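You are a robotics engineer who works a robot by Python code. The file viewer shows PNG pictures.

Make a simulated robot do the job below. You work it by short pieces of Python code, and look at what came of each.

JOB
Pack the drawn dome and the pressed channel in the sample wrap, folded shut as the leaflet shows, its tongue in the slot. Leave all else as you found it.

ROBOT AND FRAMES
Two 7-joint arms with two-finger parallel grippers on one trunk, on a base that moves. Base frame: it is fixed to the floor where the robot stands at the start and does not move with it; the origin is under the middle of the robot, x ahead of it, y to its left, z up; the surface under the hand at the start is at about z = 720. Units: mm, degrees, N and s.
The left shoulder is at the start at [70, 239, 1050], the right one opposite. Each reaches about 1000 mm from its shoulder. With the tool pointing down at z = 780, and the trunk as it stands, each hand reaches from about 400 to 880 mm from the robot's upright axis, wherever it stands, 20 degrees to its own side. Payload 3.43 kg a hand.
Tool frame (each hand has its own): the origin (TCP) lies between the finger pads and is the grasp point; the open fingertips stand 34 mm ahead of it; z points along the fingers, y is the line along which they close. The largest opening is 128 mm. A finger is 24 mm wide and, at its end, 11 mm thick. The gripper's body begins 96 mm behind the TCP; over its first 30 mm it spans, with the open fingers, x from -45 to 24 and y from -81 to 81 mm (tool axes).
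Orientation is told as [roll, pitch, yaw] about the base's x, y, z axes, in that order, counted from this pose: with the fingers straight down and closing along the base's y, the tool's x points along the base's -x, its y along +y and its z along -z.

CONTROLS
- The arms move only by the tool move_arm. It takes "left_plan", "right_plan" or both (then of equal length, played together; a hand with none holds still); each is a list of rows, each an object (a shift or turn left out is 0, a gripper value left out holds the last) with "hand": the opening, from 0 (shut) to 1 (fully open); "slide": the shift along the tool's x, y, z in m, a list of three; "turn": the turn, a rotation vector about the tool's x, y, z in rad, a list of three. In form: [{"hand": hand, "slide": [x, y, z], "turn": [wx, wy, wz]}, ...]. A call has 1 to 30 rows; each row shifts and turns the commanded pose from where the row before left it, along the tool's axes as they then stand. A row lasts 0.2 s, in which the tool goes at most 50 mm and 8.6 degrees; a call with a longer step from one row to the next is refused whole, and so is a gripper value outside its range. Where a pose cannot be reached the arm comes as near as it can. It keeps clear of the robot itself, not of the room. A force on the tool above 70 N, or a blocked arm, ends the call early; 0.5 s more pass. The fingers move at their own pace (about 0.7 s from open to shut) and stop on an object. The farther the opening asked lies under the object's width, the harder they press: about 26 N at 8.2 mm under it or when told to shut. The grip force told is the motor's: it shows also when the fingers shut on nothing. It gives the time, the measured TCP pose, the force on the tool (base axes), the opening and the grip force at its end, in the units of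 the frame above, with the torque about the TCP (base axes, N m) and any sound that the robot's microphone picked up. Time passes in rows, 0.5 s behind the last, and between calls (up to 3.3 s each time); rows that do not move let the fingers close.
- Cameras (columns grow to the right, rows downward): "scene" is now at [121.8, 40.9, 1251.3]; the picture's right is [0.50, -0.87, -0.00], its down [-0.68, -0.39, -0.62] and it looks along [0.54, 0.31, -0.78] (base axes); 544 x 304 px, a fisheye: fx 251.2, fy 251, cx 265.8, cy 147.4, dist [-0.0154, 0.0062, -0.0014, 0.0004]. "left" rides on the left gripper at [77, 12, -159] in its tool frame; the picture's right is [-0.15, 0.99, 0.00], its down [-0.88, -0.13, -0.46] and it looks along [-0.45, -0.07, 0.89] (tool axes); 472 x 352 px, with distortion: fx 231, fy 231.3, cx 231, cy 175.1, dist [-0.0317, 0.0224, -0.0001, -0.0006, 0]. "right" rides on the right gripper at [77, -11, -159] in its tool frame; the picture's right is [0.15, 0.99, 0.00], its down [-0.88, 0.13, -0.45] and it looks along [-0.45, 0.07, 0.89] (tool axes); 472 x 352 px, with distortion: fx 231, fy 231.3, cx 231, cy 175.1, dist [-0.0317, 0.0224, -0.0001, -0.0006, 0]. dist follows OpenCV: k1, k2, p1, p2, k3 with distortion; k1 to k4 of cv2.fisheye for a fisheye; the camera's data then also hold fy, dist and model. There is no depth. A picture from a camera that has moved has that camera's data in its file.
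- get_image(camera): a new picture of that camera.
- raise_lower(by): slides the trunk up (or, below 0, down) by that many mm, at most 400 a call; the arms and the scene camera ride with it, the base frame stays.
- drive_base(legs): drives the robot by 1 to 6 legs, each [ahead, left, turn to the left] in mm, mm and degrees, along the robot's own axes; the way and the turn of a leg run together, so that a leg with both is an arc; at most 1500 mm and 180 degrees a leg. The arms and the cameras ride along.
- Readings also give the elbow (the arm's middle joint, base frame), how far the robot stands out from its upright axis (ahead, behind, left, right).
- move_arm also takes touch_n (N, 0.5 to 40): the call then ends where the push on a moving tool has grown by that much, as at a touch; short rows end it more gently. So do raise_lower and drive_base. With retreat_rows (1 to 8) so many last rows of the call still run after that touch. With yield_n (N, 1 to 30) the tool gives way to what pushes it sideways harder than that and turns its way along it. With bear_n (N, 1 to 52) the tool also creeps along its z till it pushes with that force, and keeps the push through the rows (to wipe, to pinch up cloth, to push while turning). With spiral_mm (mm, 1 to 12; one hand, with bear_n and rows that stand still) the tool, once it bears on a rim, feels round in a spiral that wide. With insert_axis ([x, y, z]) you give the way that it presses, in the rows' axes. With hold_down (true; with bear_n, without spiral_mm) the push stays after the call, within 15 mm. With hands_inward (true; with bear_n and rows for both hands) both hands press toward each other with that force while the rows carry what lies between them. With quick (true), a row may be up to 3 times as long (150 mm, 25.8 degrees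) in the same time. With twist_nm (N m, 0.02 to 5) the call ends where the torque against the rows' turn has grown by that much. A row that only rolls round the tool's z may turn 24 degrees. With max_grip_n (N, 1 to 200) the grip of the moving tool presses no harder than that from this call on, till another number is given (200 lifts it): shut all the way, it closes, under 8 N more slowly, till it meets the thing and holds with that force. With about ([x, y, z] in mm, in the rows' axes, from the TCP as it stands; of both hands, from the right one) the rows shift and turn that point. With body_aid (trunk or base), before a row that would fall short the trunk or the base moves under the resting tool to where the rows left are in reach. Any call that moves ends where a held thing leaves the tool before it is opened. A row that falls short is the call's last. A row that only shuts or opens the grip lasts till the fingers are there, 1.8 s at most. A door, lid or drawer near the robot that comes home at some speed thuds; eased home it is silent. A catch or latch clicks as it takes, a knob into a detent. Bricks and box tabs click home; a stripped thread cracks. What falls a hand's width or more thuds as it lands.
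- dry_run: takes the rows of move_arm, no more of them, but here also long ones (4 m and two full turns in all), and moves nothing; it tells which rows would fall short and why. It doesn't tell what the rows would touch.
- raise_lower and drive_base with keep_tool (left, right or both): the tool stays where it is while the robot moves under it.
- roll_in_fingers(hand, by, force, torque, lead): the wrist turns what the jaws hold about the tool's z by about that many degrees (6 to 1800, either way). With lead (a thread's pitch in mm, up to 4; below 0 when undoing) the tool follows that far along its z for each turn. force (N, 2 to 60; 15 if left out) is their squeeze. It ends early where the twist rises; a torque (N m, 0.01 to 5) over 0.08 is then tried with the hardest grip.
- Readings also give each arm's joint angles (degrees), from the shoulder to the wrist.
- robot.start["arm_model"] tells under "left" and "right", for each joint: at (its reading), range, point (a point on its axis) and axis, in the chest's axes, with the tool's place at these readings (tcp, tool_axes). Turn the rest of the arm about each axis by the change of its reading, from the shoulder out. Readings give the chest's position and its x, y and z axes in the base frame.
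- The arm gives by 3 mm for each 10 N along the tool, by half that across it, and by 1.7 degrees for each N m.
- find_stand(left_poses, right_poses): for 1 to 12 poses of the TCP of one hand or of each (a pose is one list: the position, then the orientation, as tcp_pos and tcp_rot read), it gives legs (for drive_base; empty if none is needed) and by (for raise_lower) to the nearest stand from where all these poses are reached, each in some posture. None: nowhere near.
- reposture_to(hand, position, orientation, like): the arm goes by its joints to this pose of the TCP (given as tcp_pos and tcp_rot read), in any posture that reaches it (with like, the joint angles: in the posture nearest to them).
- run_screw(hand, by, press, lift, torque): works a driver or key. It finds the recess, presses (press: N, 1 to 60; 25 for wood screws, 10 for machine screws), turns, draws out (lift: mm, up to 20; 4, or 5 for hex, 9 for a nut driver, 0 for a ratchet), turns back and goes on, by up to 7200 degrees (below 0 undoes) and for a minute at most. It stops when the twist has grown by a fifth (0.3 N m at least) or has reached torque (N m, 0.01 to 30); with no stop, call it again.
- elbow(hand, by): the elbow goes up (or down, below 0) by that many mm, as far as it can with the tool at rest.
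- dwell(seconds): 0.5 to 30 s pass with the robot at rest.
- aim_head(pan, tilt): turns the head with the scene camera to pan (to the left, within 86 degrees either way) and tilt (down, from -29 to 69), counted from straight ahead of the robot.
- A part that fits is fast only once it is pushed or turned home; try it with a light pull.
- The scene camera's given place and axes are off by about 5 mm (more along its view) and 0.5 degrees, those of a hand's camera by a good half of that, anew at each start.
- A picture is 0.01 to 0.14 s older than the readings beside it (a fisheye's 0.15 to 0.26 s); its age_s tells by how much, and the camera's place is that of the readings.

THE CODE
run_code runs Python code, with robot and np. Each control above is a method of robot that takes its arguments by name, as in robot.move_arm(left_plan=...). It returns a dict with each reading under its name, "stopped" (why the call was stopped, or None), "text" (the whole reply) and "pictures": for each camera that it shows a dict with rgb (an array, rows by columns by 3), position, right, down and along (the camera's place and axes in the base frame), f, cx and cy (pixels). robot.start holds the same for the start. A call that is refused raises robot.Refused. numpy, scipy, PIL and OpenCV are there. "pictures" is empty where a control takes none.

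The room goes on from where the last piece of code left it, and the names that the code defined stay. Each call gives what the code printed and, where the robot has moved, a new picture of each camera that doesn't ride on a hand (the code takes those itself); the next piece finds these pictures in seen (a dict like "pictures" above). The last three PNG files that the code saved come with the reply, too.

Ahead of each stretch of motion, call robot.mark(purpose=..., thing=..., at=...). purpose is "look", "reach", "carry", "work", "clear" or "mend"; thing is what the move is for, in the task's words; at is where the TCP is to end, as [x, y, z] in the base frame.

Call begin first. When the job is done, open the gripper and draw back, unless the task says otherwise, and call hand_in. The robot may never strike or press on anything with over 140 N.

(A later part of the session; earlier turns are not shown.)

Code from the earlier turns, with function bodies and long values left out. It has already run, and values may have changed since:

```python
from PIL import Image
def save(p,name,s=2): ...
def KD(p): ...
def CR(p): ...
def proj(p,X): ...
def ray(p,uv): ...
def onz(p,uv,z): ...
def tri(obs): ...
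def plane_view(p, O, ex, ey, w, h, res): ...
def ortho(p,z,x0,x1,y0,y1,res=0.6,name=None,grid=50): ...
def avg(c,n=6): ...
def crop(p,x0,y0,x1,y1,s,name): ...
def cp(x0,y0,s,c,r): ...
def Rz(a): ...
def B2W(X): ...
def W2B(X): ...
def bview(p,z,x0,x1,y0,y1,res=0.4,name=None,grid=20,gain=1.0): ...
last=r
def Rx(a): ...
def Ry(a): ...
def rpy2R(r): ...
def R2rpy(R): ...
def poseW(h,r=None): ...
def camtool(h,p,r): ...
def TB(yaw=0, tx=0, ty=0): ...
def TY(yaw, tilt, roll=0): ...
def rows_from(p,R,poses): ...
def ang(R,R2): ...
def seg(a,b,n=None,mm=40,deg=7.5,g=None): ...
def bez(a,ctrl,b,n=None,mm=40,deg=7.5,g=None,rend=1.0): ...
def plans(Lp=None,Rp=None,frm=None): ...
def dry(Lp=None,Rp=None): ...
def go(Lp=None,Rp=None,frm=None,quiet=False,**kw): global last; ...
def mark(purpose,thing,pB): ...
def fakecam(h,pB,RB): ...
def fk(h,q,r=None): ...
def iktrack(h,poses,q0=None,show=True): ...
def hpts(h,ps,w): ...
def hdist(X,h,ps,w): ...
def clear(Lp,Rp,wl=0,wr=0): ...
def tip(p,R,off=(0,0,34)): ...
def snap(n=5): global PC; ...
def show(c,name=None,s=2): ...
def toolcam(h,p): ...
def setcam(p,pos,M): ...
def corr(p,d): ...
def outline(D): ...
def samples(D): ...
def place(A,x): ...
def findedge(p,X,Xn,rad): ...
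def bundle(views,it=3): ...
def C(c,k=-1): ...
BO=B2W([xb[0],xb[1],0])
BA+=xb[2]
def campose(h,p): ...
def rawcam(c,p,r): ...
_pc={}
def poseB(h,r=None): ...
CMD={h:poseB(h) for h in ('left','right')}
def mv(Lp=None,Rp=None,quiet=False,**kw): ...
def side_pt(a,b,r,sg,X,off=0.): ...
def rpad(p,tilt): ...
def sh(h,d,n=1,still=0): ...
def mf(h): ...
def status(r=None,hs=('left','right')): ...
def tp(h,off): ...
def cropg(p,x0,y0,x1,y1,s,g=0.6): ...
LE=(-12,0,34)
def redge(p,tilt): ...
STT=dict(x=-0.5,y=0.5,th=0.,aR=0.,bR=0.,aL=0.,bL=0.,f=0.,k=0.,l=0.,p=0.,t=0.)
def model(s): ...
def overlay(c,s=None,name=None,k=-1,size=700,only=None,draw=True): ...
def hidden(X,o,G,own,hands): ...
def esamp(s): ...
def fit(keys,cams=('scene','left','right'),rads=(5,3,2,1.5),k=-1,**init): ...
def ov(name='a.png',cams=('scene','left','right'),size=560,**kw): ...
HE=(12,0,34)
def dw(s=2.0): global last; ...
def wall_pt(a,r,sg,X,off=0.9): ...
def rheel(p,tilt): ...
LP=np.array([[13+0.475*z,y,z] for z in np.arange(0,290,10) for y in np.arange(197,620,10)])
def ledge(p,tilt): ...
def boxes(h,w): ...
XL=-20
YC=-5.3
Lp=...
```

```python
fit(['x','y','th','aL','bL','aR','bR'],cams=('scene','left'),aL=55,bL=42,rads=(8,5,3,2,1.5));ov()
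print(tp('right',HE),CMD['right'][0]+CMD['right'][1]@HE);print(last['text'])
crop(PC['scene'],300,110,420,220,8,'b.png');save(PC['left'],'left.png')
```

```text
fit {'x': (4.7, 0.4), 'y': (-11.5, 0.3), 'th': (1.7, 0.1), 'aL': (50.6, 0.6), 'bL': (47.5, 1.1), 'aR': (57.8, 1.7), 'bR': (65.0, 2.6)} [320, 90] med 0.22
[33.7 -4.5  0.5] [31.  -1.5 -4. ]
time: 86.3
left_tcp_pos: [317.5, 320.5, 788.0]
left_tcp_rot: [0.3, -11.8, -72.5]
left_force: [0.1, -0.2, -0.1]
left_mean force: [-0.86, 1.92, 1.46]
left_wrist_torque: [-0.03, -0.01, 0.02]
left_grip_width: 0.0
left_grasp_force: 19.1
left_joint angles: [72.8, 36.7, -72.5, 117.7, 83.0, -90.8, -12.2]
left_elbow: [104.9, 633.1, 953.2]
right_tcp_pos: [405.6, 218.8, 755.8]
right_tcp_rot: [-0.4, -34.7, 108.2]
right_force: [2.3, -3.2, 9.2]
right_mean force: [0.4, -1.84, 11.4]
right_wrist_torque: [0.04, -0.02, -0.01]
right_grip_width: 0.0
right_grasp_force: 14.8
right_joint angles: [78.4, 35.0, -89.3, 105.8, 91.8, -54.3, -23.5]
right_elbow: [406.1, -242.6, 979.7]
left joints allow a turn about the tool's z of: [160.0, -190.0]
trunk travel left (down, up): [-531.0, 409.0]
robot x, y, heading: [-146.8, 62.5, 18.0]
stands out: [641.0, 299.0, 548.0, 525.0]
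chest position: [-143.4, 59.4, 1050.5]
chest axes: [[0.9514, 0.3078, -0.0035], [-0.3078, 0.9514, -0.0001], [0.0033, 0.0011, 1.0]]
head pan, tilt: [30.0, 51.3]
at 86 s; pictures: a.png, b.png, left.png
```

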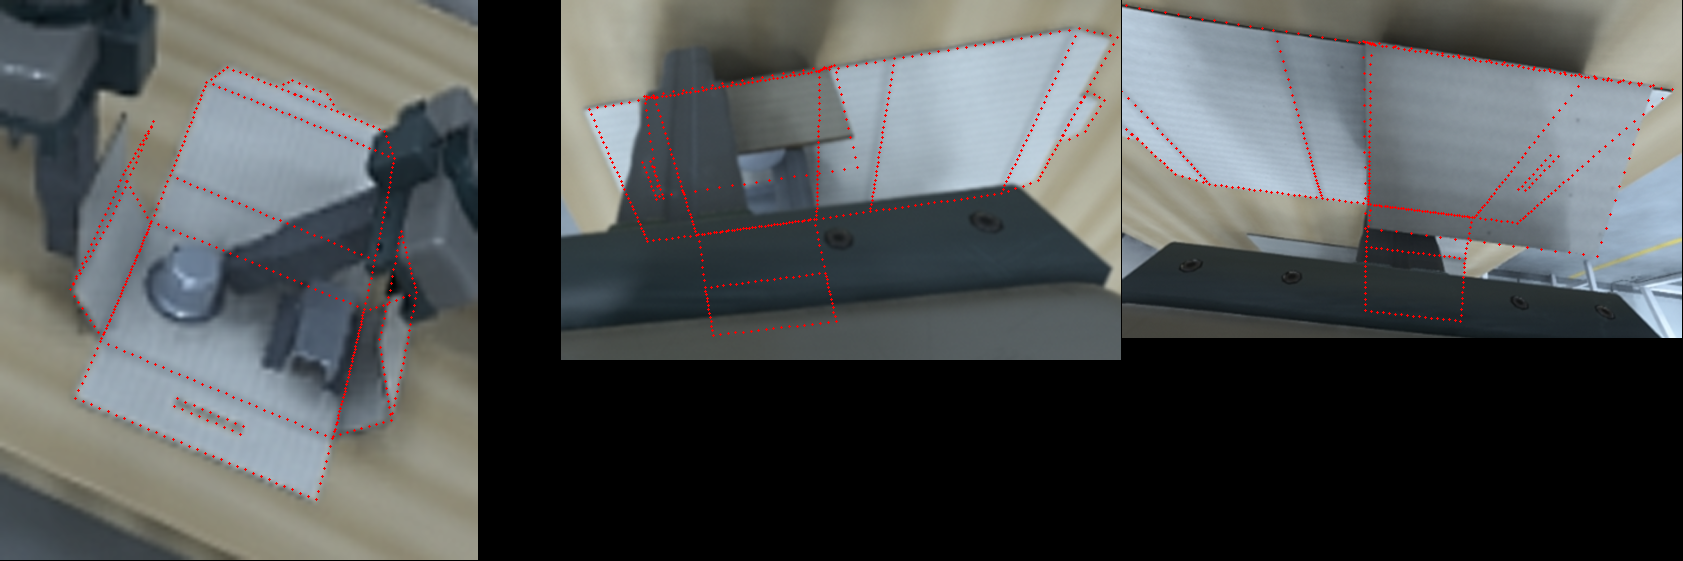

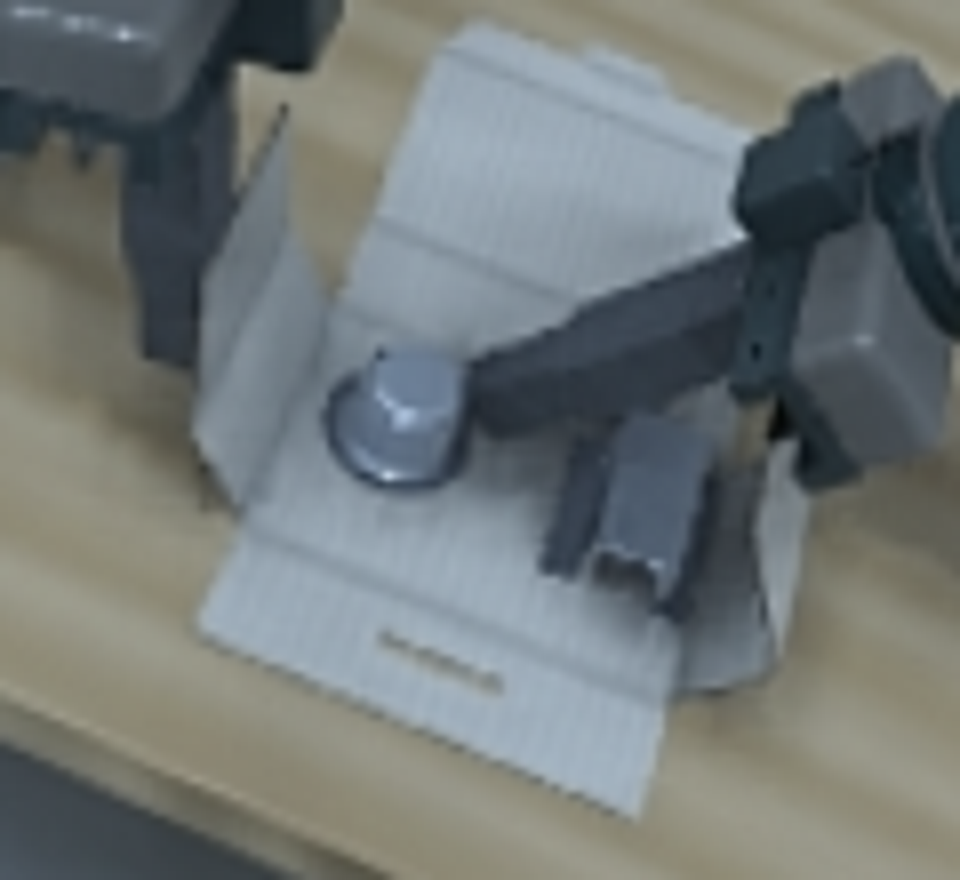

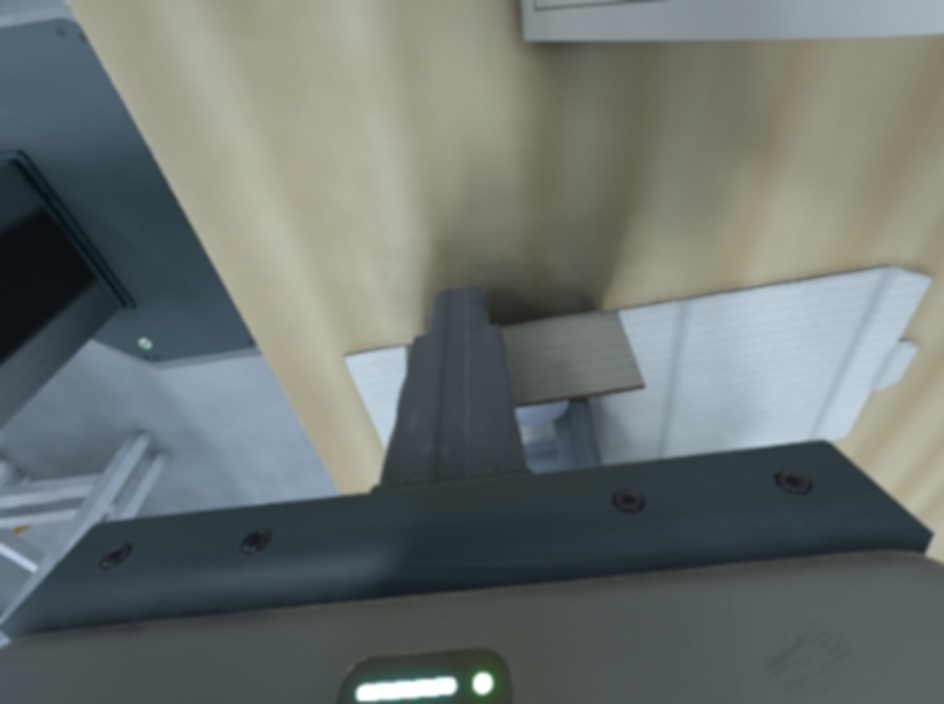

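```python
fit(['x','y','th','aL','bL'],cams=('scene','left'),aL=50,bL=38,rads=(3,2,1.5))
def rebase(dx=None,dy=None,dth=None):
    global BO,BA,LP,YC
    dx=STT['x'] if dx is None else dx;dy=STT['y'] if dy is None else dy;dth=STT['th'] if dth is None else dth
    d=np.array([dx,dy,0]);R=Rz(-dth)
    BO=B2W(d);BA+=dth;LP=(LP-d)@R.T;_pc.clear();YC=0.
    for h in CMD: CMD[h]=(R@(CMD[h][0]-d),R@CMD[h][1])
    v=R@np.array([STT['x']-dx,STT['y']-dy,0]);STT.update(x=v[0],y=v[1],th=STT['th']-dth)
rebase(STT['x']-0.9,STT['y']+0.4)
XL=-18
def lface(p,tilt): return tip(p,TY(-90,tilt))
Lp=seg(CMD['left'],lface([XL,166,78],45),n=5)
clear(Lp,[poseB('right')],0,0);dry(Lp=Lp)
mv(Lp=Lp);print(tp('left',(0,0,34)))
snap();fit(['x','y','th','aL','bL'],cams=('scene','left'),aL=25,bL=20,rads=(12,8,5,3,2,1.5));ov()
```

```text
fit {'x': (1.9, 0.3), 'y': (-11.6, 0.2), 'th': (1.8, 0.1), 'aL': (50.7, 0.6), 'bL': (32.2, 1.3)} [293, 113] med 0.48
min clearance hand-hand, L-leaflet, R-leaflet, L z, R z: [ 99.3  39.7 181.8  39.5   0.4]
every row is in reach
t 87.9 stopped: None 
  left tcp [-18.9 188.7 102.7] tip [-18.9 164.7  78.6] F [0.2 0.2 0.4] mean None T [0.0, 0.0, -0.01] g 0.0 19.2
     rpy [ -0.  -44.9 -90.2] elbow [-235.  606.  209.] j [ 57.  57. -56. 118. 103. -66. -38.]
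  right tcp [32.3 -3.5 35.3] tip [33.  15.7  7.3] F [ 0.2 -2.  10.9] mean None T [0.03, -0.01, 0.0] g 0.0 14.6
     left meas-cmd [-0.9 -1.4  0.7] [ 0.1  0.  -0.2]
[-18.9 164.7  78.6]
fit {'x': (3.4, 0.4), 'y': (-1.2, 0.3), 'th': (-0.1, 0.2), 'aL': (37.6, 0.4), 'bL': (-9.2, 0.6)} [321, 188] med 0.38
at 88 s; pictures: scene, a.png
```

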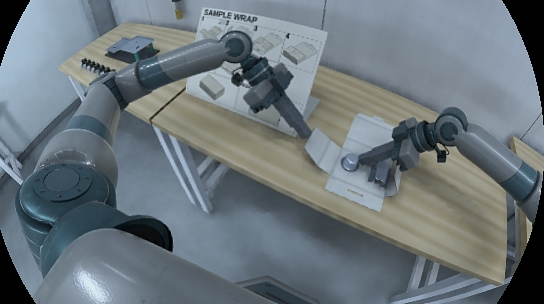

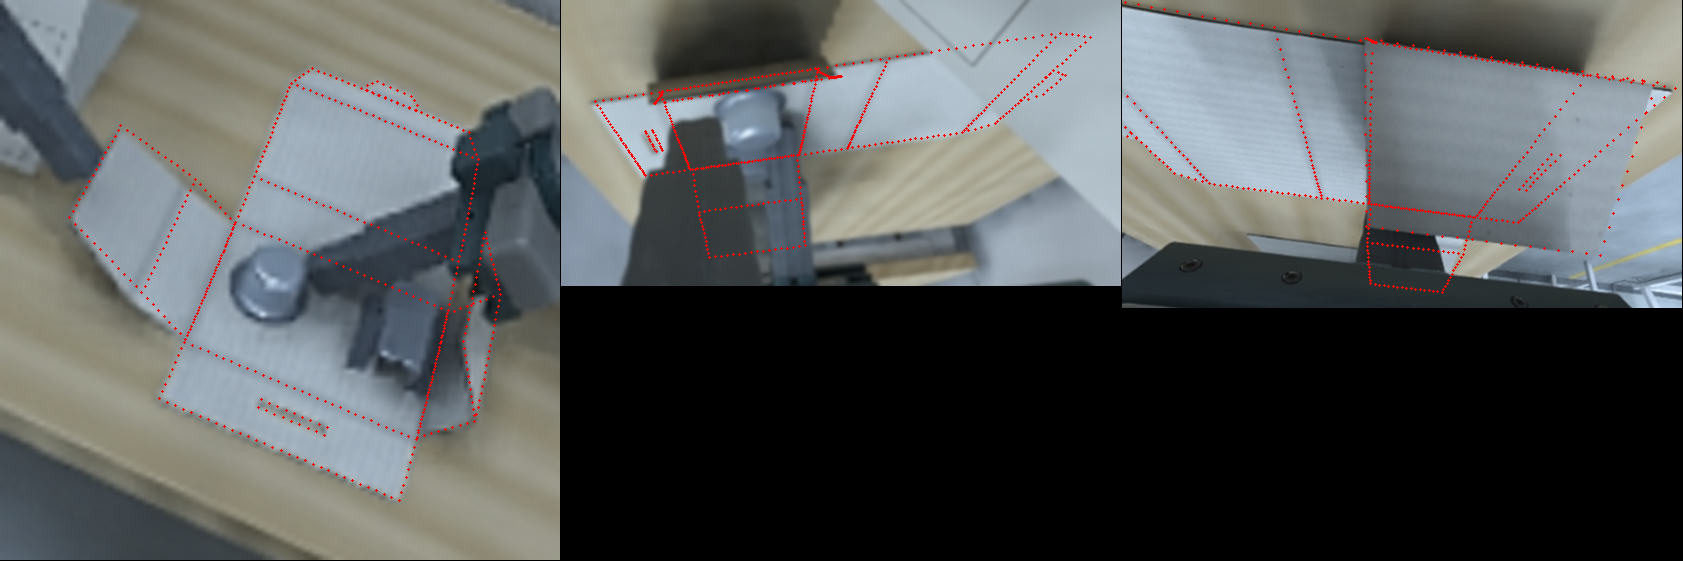

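```python
fit(['x','y','th','aL','bL'],cams=('scene',),aL=20,bL=18,rads=(6,3,2,1.5));ov();print(model(STT)['flapL'])
fit(['x','y','th','aL','bL'],cams=('left',),rads=(3,2,1.5));print(model(STT)['flapL']);save(PC['left'],'left.png')
```

```text
fit {'x': (4.2, 0.5), 'y': (-1.0, 0.3), 'th': (-0.1, 0.2), 'aL': (19.9, 1.8), 'bL': (19.8, 3.1)} [353] med 0.24
[[ 53.4 114.5  15.4]
 [ 45.5 160.7  53.7]
 [-36.7 160.8  53.7]
 [-44.6 114.6  15.4]]
fit {'x': (-0.8, 0.3), 'y': (-4.2, 0.8), 'th': (-0.6, 0.2), 'aL': (19.6, 0.7), 'bL': (20.0, 1.0)} [193] med 0.21
[[ 49.3 111.   15.1]
 [ 41.8 157.3  53.4]
 [-40.4 158.1  53.4]
 [-48.7 112.   15.1]]
at 88 s; pictures: a.png, left.png
```

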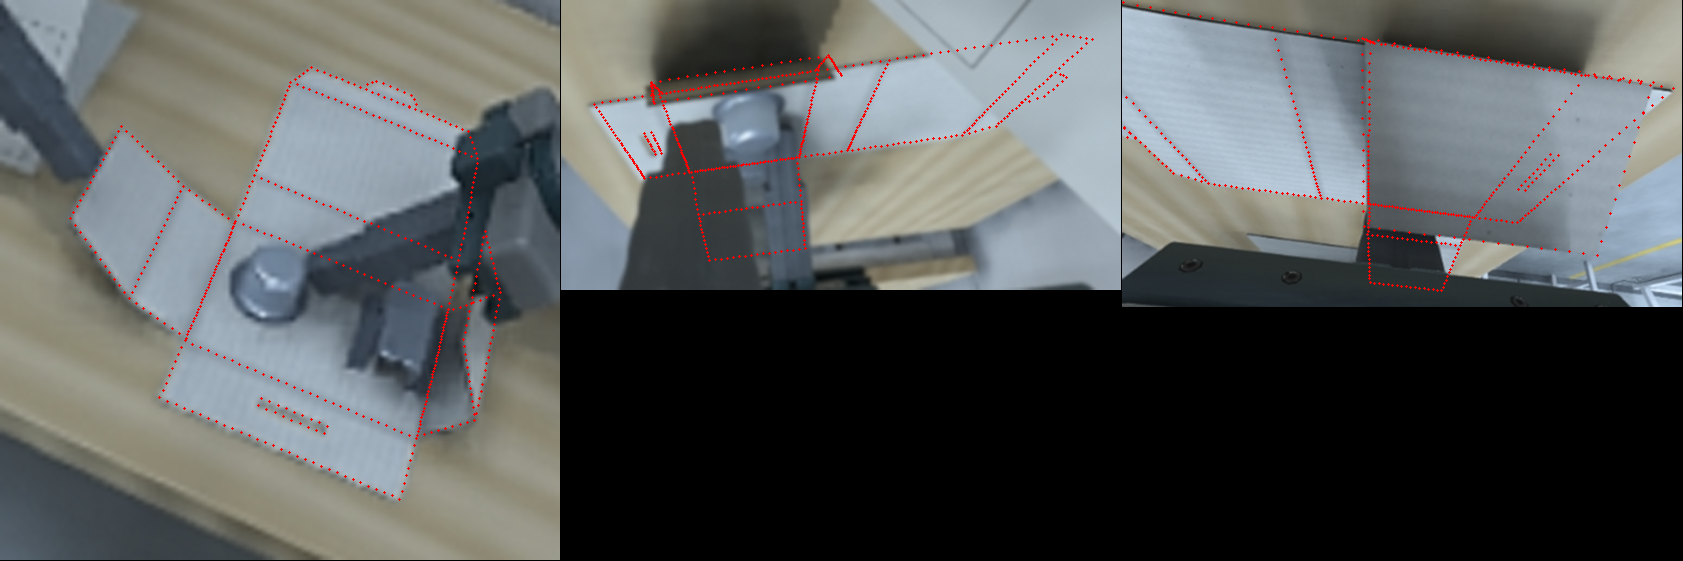

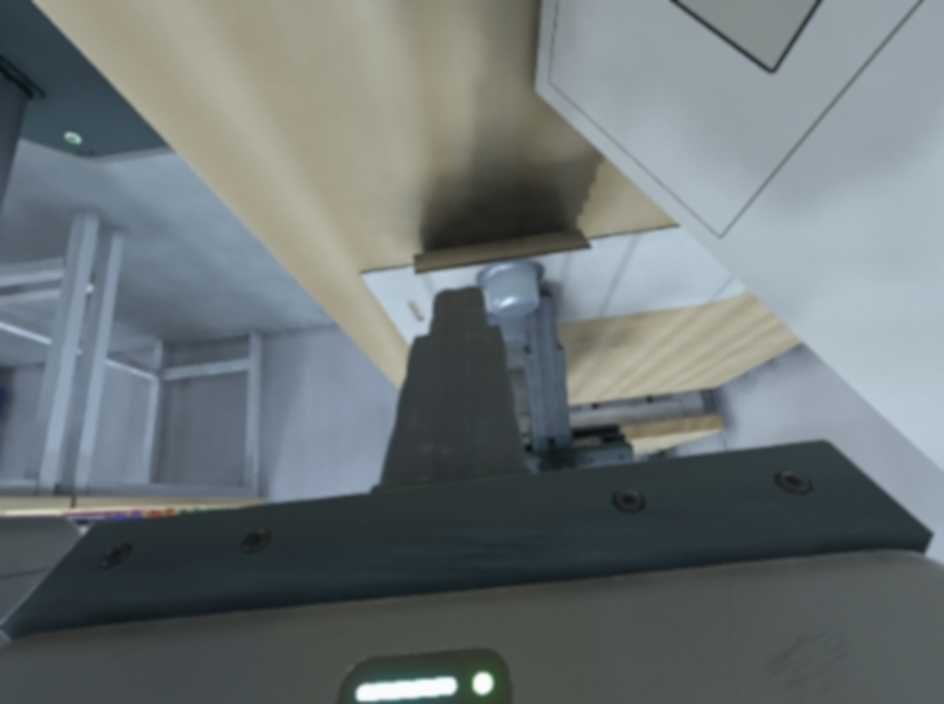

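```python
YC=-1.0;STT.update(x=1.5,y=-1,th=0)
def lf(a_,b_,t,r=60.5): return tip(side_pt(a_,b_,r,1,XL,0.5)+[0,1,0],TY(-90,t),(2,0,34))
def lheel(p,t): return tip(p,TY(-90,t),HE)
Lp=[lf(21,22,66,48),lf(20,20,62.5,50),lf(21,23,50),lf(26,28,50),lf(32,37,50),lf(37,51,48),lf(41,69,46),lf(44,90,45)] if False else [lf(21,22,48,66),lf(20,20,50,62.5),lf(21,23,50),lf(26,28,50),lf(32,37,50),lf(37,51,48),lf(41,69,46),lf(44,90,45)]
clear(Lp,[poseB('right')],0,0);dry(Lp=Lp)
mark('work','fold the left side flap of the sample wrap',Lp[-1][0])
mv(Lp=Lp);print(tp('left',(0,0,34)))
snap();fit(['x','y','th','aL','bL'],cams=('scene',),aL=44,bL=90,rads=(12,8,5,3,2,1.5));ov()
```

```text
min clearance hand-hand, L-leaflet, R-leaflet, L z, R z: [ 67.5  26.6 181.7  47.6   0.4]
every row is in reach
t 90.0 stopped: None 
  left tcp [-20.1  87.2 100.1] tip [-20.2  63.2  76. ] F [ 0.3 -0.3  0.6] mean None T [0.04, -0.01, -0.01] g 0.0 19.1
     rpy [ -0.2 -44.9 -90. ] elbow [-168.  543.  187.] j [ 61.  45. -61. 119.  92. -64. -24.]
  right tcp [32.3 -3.4 35.3] tip [33.  15.8  7.3] F [ 1.3 -2.4 10.6] mean None T [0.06, -0.02, 0.05] g 0.0 14.5
     left meas-cmd [-2.1 -0.1  0.5] [ 0.1  0.2 -0.2]
[-20.2  63.2  76. ]
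fit {'x': (4.1, 0.5), 'y': (-0.2, 0.4), 'th': (-0.1, 0.2), 'aL': (34.4, 2.1), 'bL': (100.5, 2.4)} [295] med 0.23
at 90 s; pictures: scene, a.png
```

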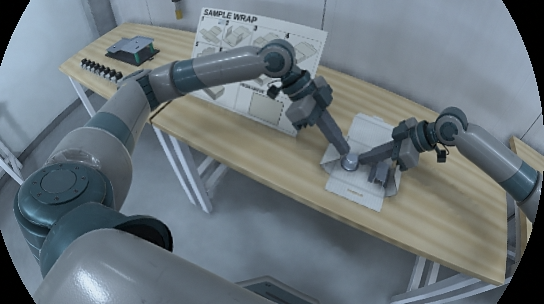

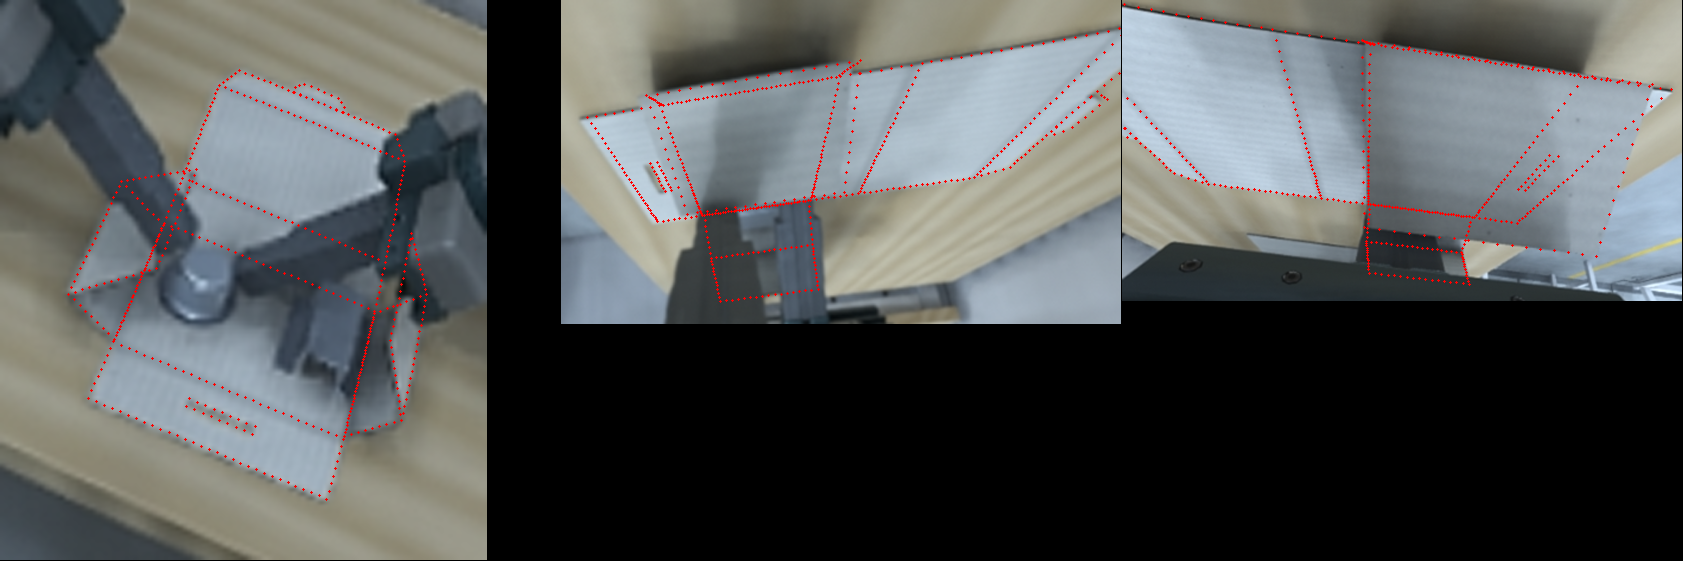

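```python
YC=-0.5
Lp=[lheel(side_pt(a_,b_,r_,1,XL,.9),45) for a_,b_,r_ in [(31,105,50),(29,111,46),(28,117,44)]]
mv(Lp=Lp)
snap();fit(['aL','bL'],cams=('scene',),aL=26,bL=119);A=overlay('scene',size=560)
Lp=[ledge(p,t) for p,t in [((XL,82,55),39),((XL,100,41),32),((XL,114,27),26),((XL,120,17),22),((XL,119,12.5),22),((XL,115,13.5),22)]]
Lp+=[ledge(wall_pt(a_,r_,1,XL),t) for a_,r_,t in [(28,38.5,25),(38,36,28),(50,34,28),(64,33,27),(79,32,25),(94,32,23),(108,32,21),(119,32,20),(119,32,20)]]
clear(Lp,[poseB('right')],0,0);dry(Lp=Lp)
mark('work','fold the left side wall of the sample wrap',Lp[-1][0])
mv(Lp=Lp[:11]);print(tp('left',LE))
snap();fit(['x','y','th','aL','bL'],cams=('scene',),aL=79,bL=59,rads=(8,5,3,2,1.5));ov();Image.fromarray(A).save('b.png')
for a_ in (100,110,119):
    G=model(dict(STT,aL=a_,x=1.5));Q=G['flapL'];X=np.array([Q[0]+(Q[1]-Q[0])*u+(Q[3]-Q[0])*v*.85 for u in np.linspace(0,1,20) for v in np.linspace(0,1,20)]);print(a_,Q[1],hdist(X,'right',poseB('right'),0))
```

```text
t 91.0 stopped: None 
  left tcp [-18.4  92.7  79.2] tip [-18.5  68.6  55.2] F [-0.5  0.2  0.4] mean None T [0.0, 0.04, 0.0] g 0.0 19.3
     rpy [ -0.1 -45.1 -90.1] elbow [-180.  549.  177.] j [ 59.  46. -62. 119.  92. -62. -26.]
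  right tcp [32.3 -3.4 35.4] tip [33.  15.9  7.3] F [ 1.  -2.2  9.9] mean None T [0.03, -0.0, 0.02] g 0.0 15.0
     left meas-cmd [-0.4 -0.1 -0.1] [-0.1  0.1 -0.2]
fit {'aL': (24.2, 1.8), 'bL': (119.9, 2.2)} [294] med 0.21
min clearance hand-hand, L-leaflet, R-leaflet, L z, R z: [ 47.9  24.1 181.6   3.5   0.5]
every row is in reach
t 93.7 stopped: None 
  left tcp [-19.8 107.6  58.4] tip [-19.9  93.2  27.6] F [-0.7  1.6  0. ] mean None T [0.05, -0.03, -0.01] g 0.0 19.1
     rpy [  0.  -25.  -90.2] elbow [-143.  515.  207.] j [ 67.  41. -69. 119.  84. -79. -16.]
  right tcp [32.2 -3.3 35.3] tip [32.9 15.9  7.3] F [ 0.5 -3.4 11.5] mean None T [0.02, -0.02, -0.01] g 0.0 15.2
     left meas-cmd [-1.8 -0.1  0.4] [ 0.  -0.  -0.2]
[-19.9  82.4  32.6]
fit {'x': (3.7, 0.4), 'y': (-0.3, 0.3), 'th': (0.0, 0.2), 'aL': (81.3, 1.1), 'bL': (59.4, 2.2)} [317] med 0.2
100 [42.6 12.2 63.6] 16.556411270185492
110 [42.6  2.3 51.6] 1.610573833630486
119 [42.6 -4.7 39.5] 0.0
at 94 s; pictures: scene, a.png, b.png
```

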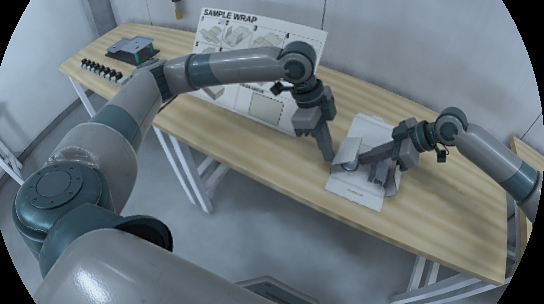

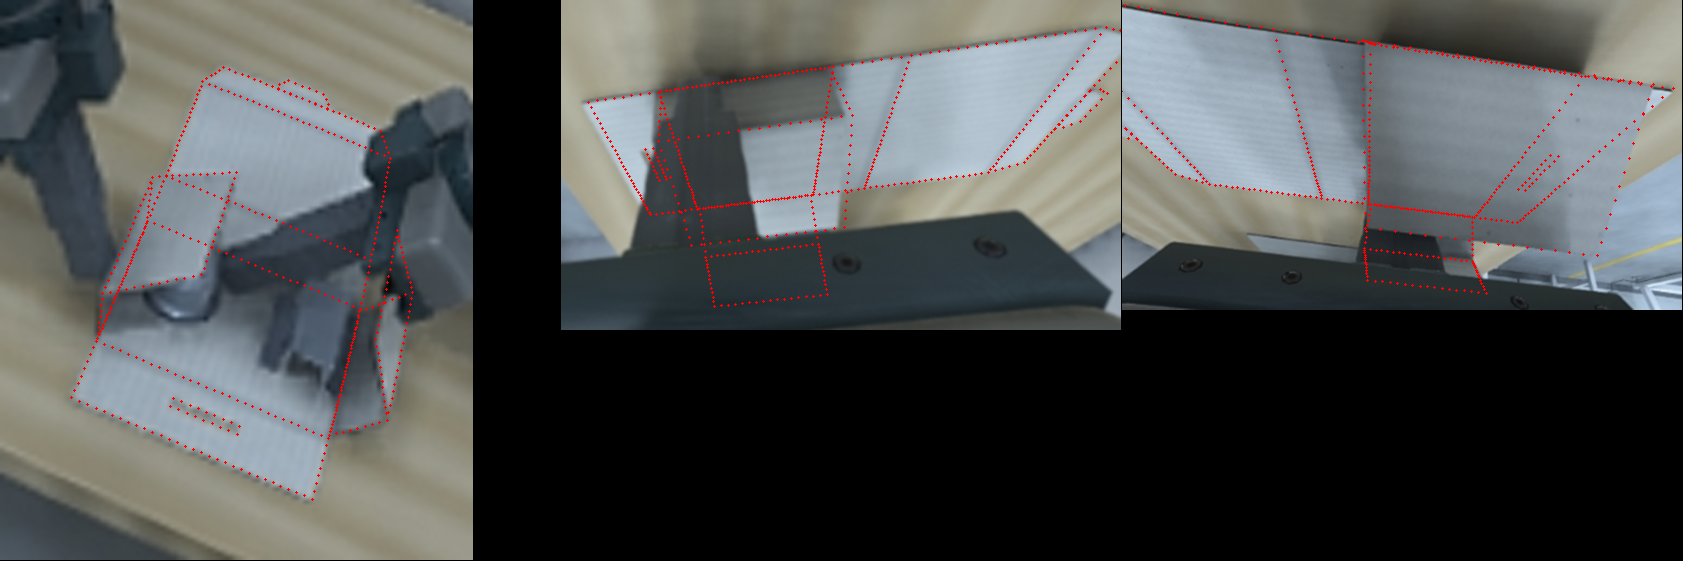

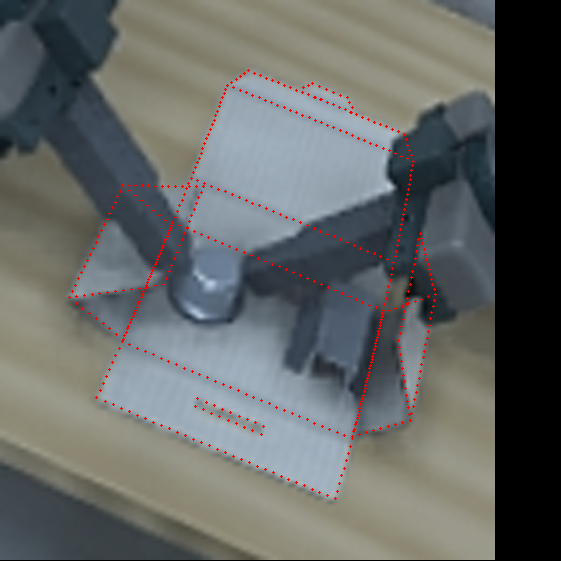

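```python
Lp=[ledge(wall_pt(a_,32,1,X_),t) for a_,X_,t in [(93,XL,23),(106,XL,21),(115,XL,20),(115,XL,20),(100,-24,20)]]
def fedge(p,tilt): return tip(p,TY(0,tilt),LE)
YF=10
e0=fedge([-97.5,YF,5],-3)
a=Lp[-1]
mid=tip([-50,98,31],TY(-72,17),LE)
Lp+=seg(a,mid,n=3)
L2=bez(mid,[mid[0]+[-60,0,0],e0[0]+[-8,10,22]],e0,n=11)
clear(Lp+L2,[poseB('right')],0,0);dry(Lp=Lp+L2);iktrack('left',[mid,e0,fedge([-55,YF,32],25),fedge([-52,0,10],50)])
```

```text
min clearance hand-hand, L-leaflet, R-leaflet, L z, R z: [ 17.8  55.8 181.5   5.    0.4]
every row is in reach
left err 0.0 0.0 q [ 69.  40. -71. 128.  76. -87.  14.] elbow [-133.  510.  214.] wrist [-78. 184. 286.]
left err 0.0 0.0 q [  68.   15.  -74.  118.   78. -108.  101.] elbow [-71. 333. 178.] wrist [-95.  10. 275.]
left err 0.0 0.0 q [  73.   13.  -85.  130.   54. -111.  110.] elbow [-57. 320. 213.] wrist [-180.   10.  272.]
left err 0.0 0.0 q [  82.    2. -115.  134.   32. -115.  134.] elbow [-45. 241. 257.] wrist [-267.    0.  174.]
at 94 s; pictures: scene
```

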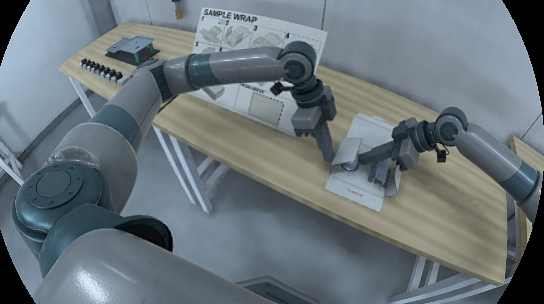

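```python
mv(Lp=Lp[:5],quiet=True)
mark('reach','front wall of the sample wrap',e0[0]+[0,0,-5])
mv(Lp=Lp[5:]+L2);print(tp('left',LE))
snap();fit(['x','y','th','aL','bL','aR','bR'],cams=('scene',),aL=55,bL=59);fit(['x','y','th'],cams=('left',));ov()
bview(C('left'),1.5,-130,-20,-90,90,0.2,'b.png',grid=10);
```

```text
t 98.6 stopped: None 
  left tcp [-108.5    7.8   39.6] tip [-110.2    7.9    5.6] F [ 0.  -0.2  0.1] mean None T [-0.02, -0.0, 0.01] g 0.0 19.2
     rpy [0.2 2.9 0.1] elbow [-52. 342. 243.] j [ 77.  16. -85. 119.  83. -96. 104.]
  right tcp [31.3 -2.5 36.9] tip [32.1 16.9  9. ] F [ 0.6 -1.6  9.8] mean None T [0.06, -0.02, 0.0] g 0.0 14.8
     left meas-cmd [-0.8 -2.2 -0. ] [ 0.2 -0.1  0. ]
[-98.2   7.9   5. ]
fit {'x': (3.3, 0.8), 'y': (-0.2, 0.9), 'th': (-0.1, 0.6), 'aL': (53.6, 1.9), 'bL': (57.9, 2.8), 'aR': (59.7, 9.9), 'bR': (65.0, 10.0)} [94] med 0.14
fit {'x': (3.0, 0.2), 'y': (0.4, 0.4), 'th': (0.1, 0.2)} [55] med 0.2
at 99 s; pictures: scene, a.png, b.png
```

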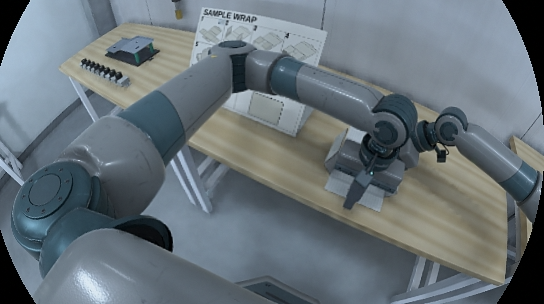

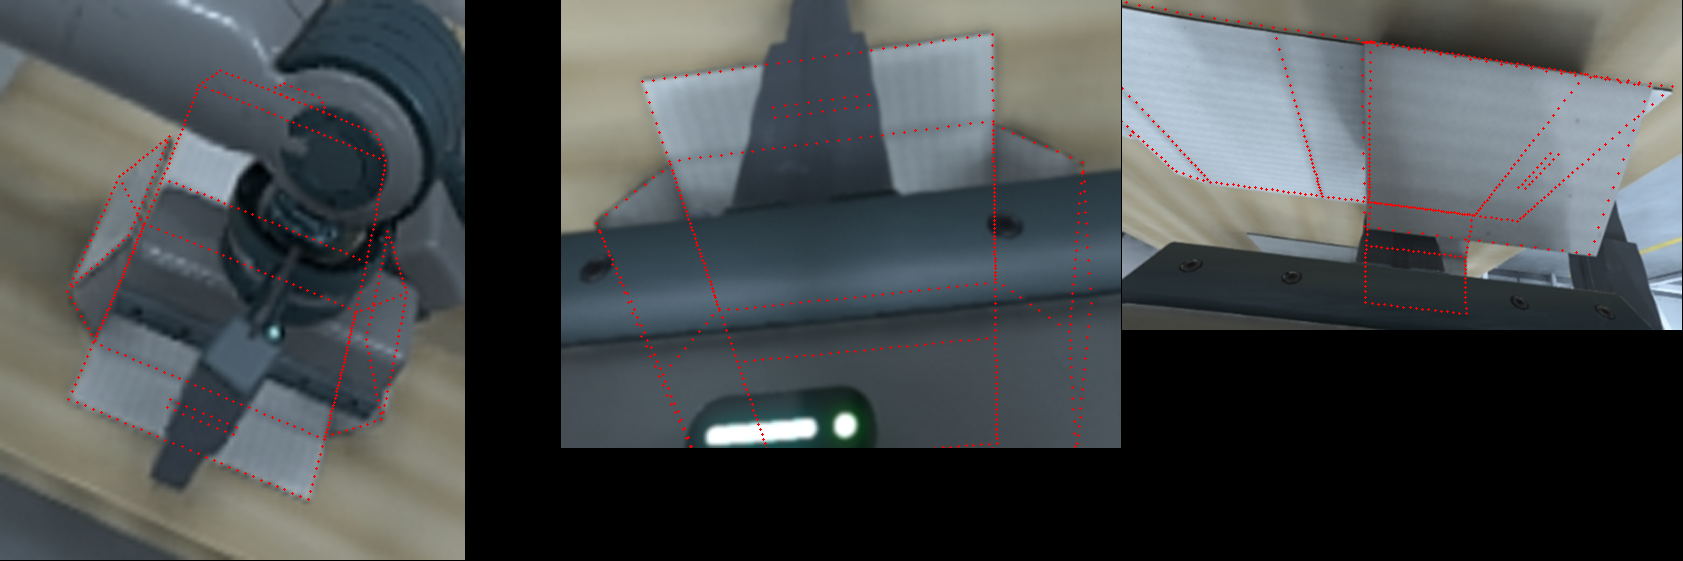

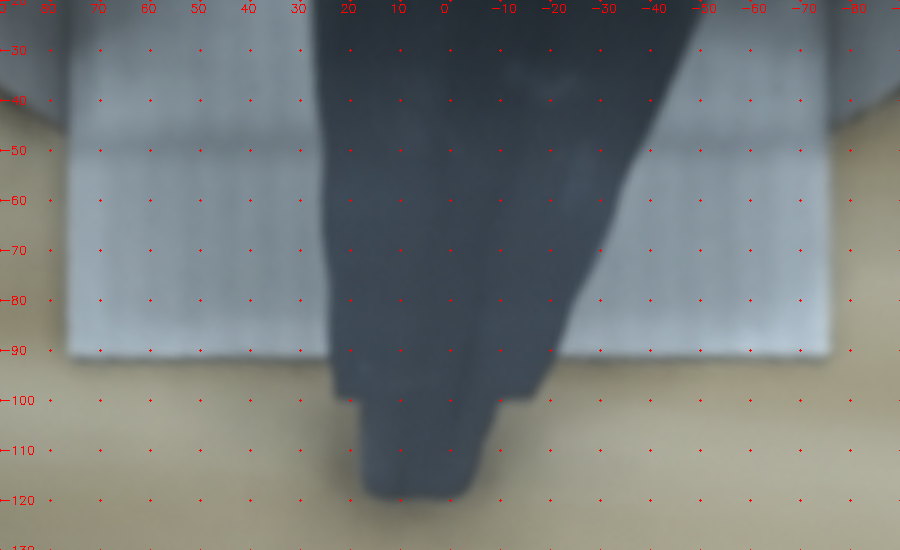

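```python
YF=9
mark('work','fold the front wall of the sample wrap',fedge([-33,YF,28],20)[0])
Lp=[fedge([x,YF,z],-3) for x,z in [(-95.5,1.5),(-94,-0.8),(-92,-1.0),(-90,-1.0)]]
mv(Lp+[Lp[-1]]*4,sh('right',[0,0,-1.5],1));print(tp('left',LE))
```

```text
t 100.3 stopped: None 
  left tcp [-102.2    9.6   33. ] tip [-103.9    9.7   -1. ] F [-2.6  0.9  1.1] mean [-2.38, 0.03, 1.62] T [0.01, 0.07, -0.03] g 0.0 18.6
     rpy [0.2 3.  0.2] elbow [-55. 345. 238.] j [ 77.  16. -85. 118.  82. -96. 102.]
  right tcp [31.1 -2.9 36. ] tip [31.8 16.6  8.2] F [-0.2 -1.1 14.7] mean [-0.27, -0.82, 13.96] T [0.11, 0.01, -0.01] g 0.0 15.5
     rpy [ -0.6 -34.9  88.9] elbow [-123. -438.  254.] j [ 78.  35. -89. 106.  92. -54. -24.]
     left meas-cmd [-2.   0.6 -0.6] [ 0.2 -0.   0.1]
     right meas-cmd [ 1.2 -2.   6.8] [-0.1 -0.5  0.3]
[-92.    9.7  -1.6]
at 100 s; pictures: scene
```

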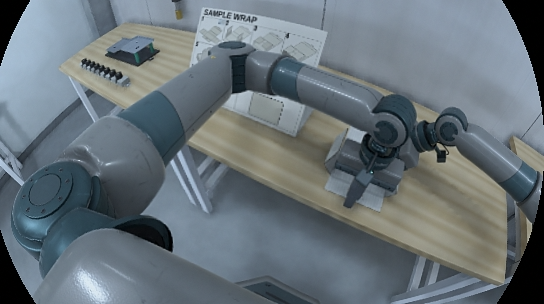

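```python
mv(Lp=[fedge([-88.4,YF,-1.3],-3)]*5);print(tp('left',LE))
if mf('left')[0]<-4.2:
    Lp=[fedge([-88.2+42.7*(1-np.cos(np.radians(a_)))+dx,YF,-0.5+42.7*np.sin(np.radians(a_))],t) for a_,dx,t in [(1.5,0,-3),(4,0.1,-2.5),(8,0.2,-1),(13,0.3,2),(19,0.3,7),(26,0.3,13)]]
    mv(Lp=Lp+[Lp[-1]]*3);print(tp('left',LE))
    snap();fit(['x','y','th','f'],cams=('scene','left'),f=25,rads=(8,5,3,2,1.5));ov()
```

```text
t 101.4 stopped: None 
  left tcp [-101.7    8.1   34.8] tip [-103.5    8.3    0.9] F [-5.5  0.8  1.8] mean [-5.09, 1.84, 2.55] T [0.06, 0.17, 0.03] g 0.0 19.5
     rpy [ 0.4  3.2 -0.1] elbow [-55. 345. 238.] j [ 77.  16. -85. 117.  82. -96. 102.]
  right tcp [31.2 -2.8 36. ] tip [31.9 16.6  8.2] F [ 0.5 -0.8 14.2] mean [0.8, -0.7, 13.88] T [0.08, -0.03, 0.03] g 0.0 14.9
     left meas-cmd [-3.1 -0.9  1.5] [ 0.4  0.2 -0.1]
[-91.6   8.3   0.2]
t 104.1 stopped: None 
  left tcp [-103.7    9.6   49.5] tip [-96.    9.6  16.4] F [-0.4 -0.1  0.8] mean [-0.02, 0.12, 0.03] T [0.01, 0.04, 0.04] g 0.0 19.1
     rpy [  0.  -13.2   0. ] elbow [-45. 327. 267.] j [ 82.  14. -91. 128.  70. -98. 114.]
  right tcp [31.6 -2.9 36.1] tip [32.4 16.6  8.2] F [ 0.6 -0.2 14.6] mean [0.83, -0.69, 14.0] T [0.14, -0.04, 0.0] g 0.0 14.8
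     left meas-cmd [-0.8  0.6  0.8] [ 0.  -0.2  0. ]
[-84.3   9.6  19.1]
fit {'x': (4.8, 0.4), 'y': (1.0, 0.3), 'th': (0.2, 0.2), 'f': (0.4, 0.9)} [65, 102] med 0.32
at 104 s; pictures: scene, a.png
```

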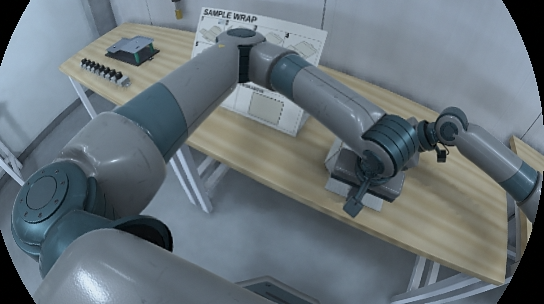

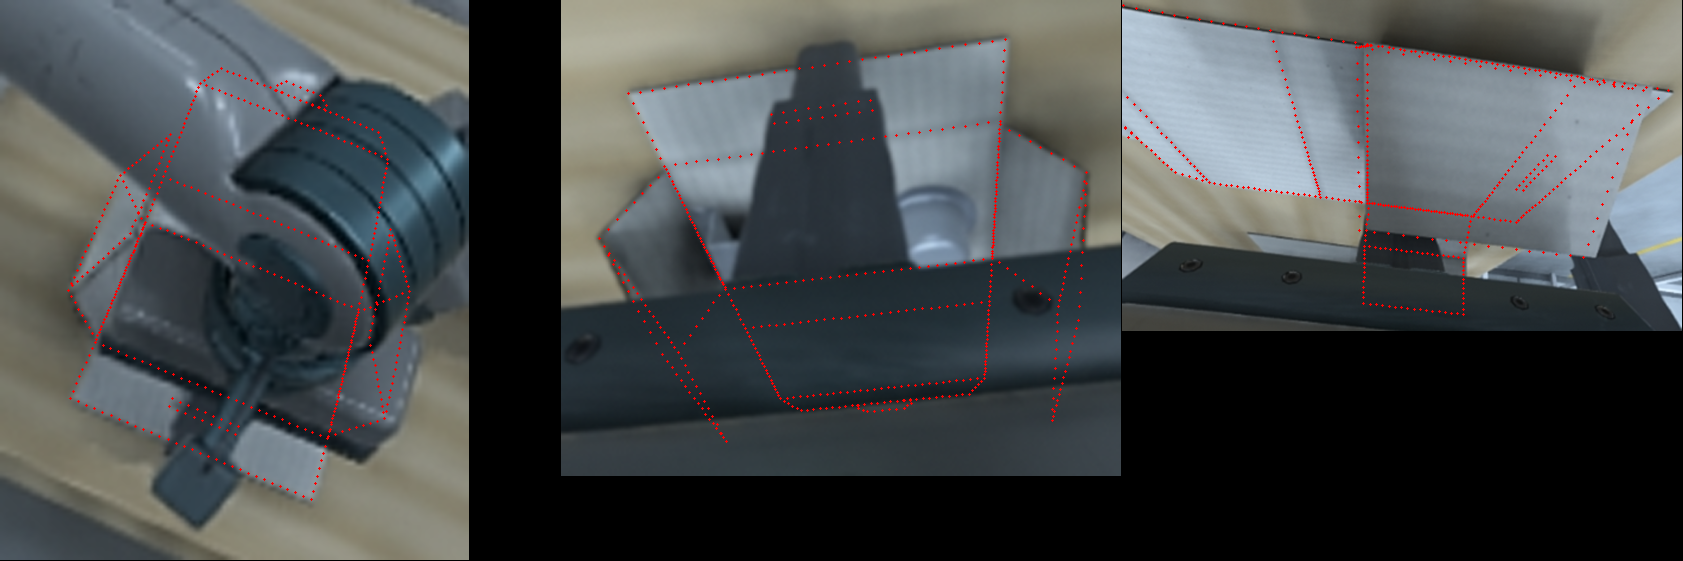

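```python
mark('mend','front wall of the sample wrap',fedge([-90,YF,0],-2)[0])
Lp=[fedge([x,YF,z],t) for x,z,t in [(-90,11,6),(-93,4,0),(-92.5,-1.2,-1.5),(-90,-1.8,-1.5),(-87,-1.8,-1.2),(-84.5,-1.8,-1)]]
mv(Lp+[Lp[-1]]*4,sh('right',[0,0,-4.5],3));print(tp('left',LE))
snap();fit(['x','y','th','f'],cams=('scene','left'),f=0)
bview(C('left'),1.5,-130,-20,-90,90,0.2,'b.png',grid=10);
```

```text
t 106.2 stopped: None 
  left tcp [-102.     8.3   34.3] tip [-103.2    8.3    0.3] F [-14.    1.3   8.2] mean [-12.46, 1.31, 8.16] T [0.01, 0.35, 0.0] g 0.0 18.7
     rpy [-0.   2.1 -0.3] elbow [-52. 344. 249.] j [ 79.  16. -87. 118.  82. -94. 102.]
  right tcp [31.8 -4.  36.8] tip [32.7 15.5  8.9] F [ 0.8 -2.6 21.5] mean [0.61, -3.08, 20.96] T [0.13, -0.08, 0.02] g 0.0 14.6
     rpy [ -1. -35.  89.] elbow [-123. -441.  254.] j [ 78.  35. -89. 105.  92. -54. -24.]
     left meas-cmd [-6.1 -0.7  1.9] [-0.   1.1 -0.3]
     right meas-cmd [ 1.9 -3.1 12. ] [ 0.  -0.8  0.2]
[-91.2   8.3  -0.1]
fit {'x': (3.4, 0.4), 'y': (0.7, 0.3), 'th': (0.1, 0.2), 'f': (0.2, 1.4)} [97, 62] med 0.28
at 106 s; pictures: scene, b.png
```

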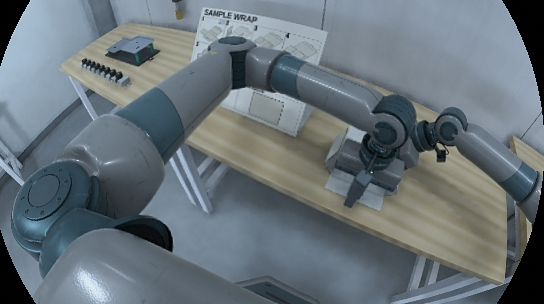

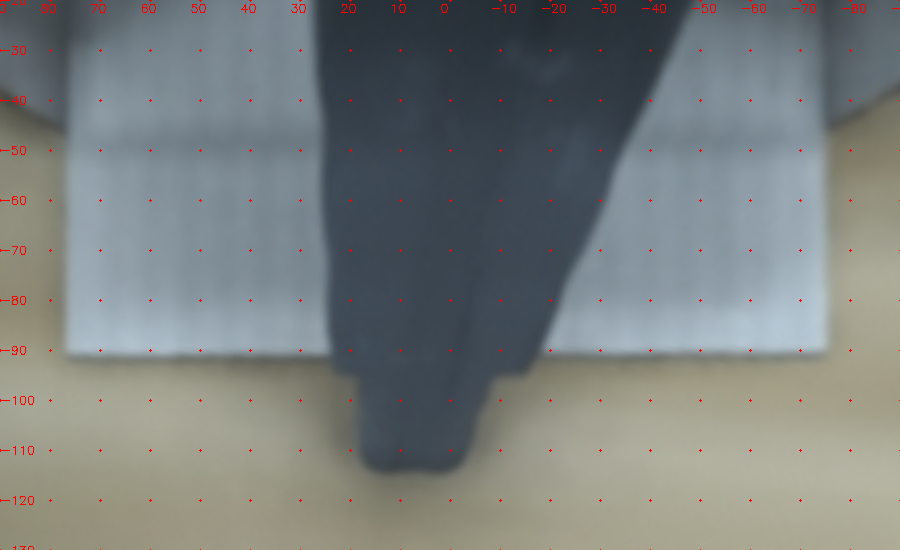

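```python
mark('work','fold the front wall of the sample wrap',fedge([-33,YF,28],20)[0])
Lp=[fedge([x,YF,z],t) for x,z,t in [(-84.4,0.0,-0.5),(-84.4,2,0.2),(-84.4,5,1),(-84.5,8.5,2.5),(-84.5,12,5)]]
mv(Lp=Lp+[Lp[-1]]*3);print(tp('left',LE))
snap();fit(['x','y','th','f'],cams=('scene','left'),f=10,rads=(8,5,3,2,1.5));ov()
```

```text
t 107.9 stopped: None 
  left tcp [-99.7   9.7  45. ] tip [-96.8   9.7  11.2] F [ 0.2 -0.6 -1.6] mean [0.29, -0.08, -0.07] T [0.02, -0.04, 0.03] g 0.0 19.0
     rpy [ 0.1 -5.  -0.1] elbow [-50. 341. 259.] j [ 80.  15. -88. 122.  77. -96. 108.]
  right tcp [33.3 -2.5 36.2] tip [34.3 17.1  8.4] F [ 2.  -1.7 23.9] mean [1.58, -2.0, 23.09] T [0.2, -0.05, 0.01] g 0.0 14.9
     left meas-cmd [-0.3  0.7  0.2] [ 0.1  0.  -0.1]
[-84.8   9.7  12.2]
fit {'x': (5.6, 0.4), 'y': (1.7, 0.3), 'th': (0.2, 0.2), 'f': (-0.1, 1.0)} [84, 78] med 0.51
at 108 s; pictures: scene, a.png
```

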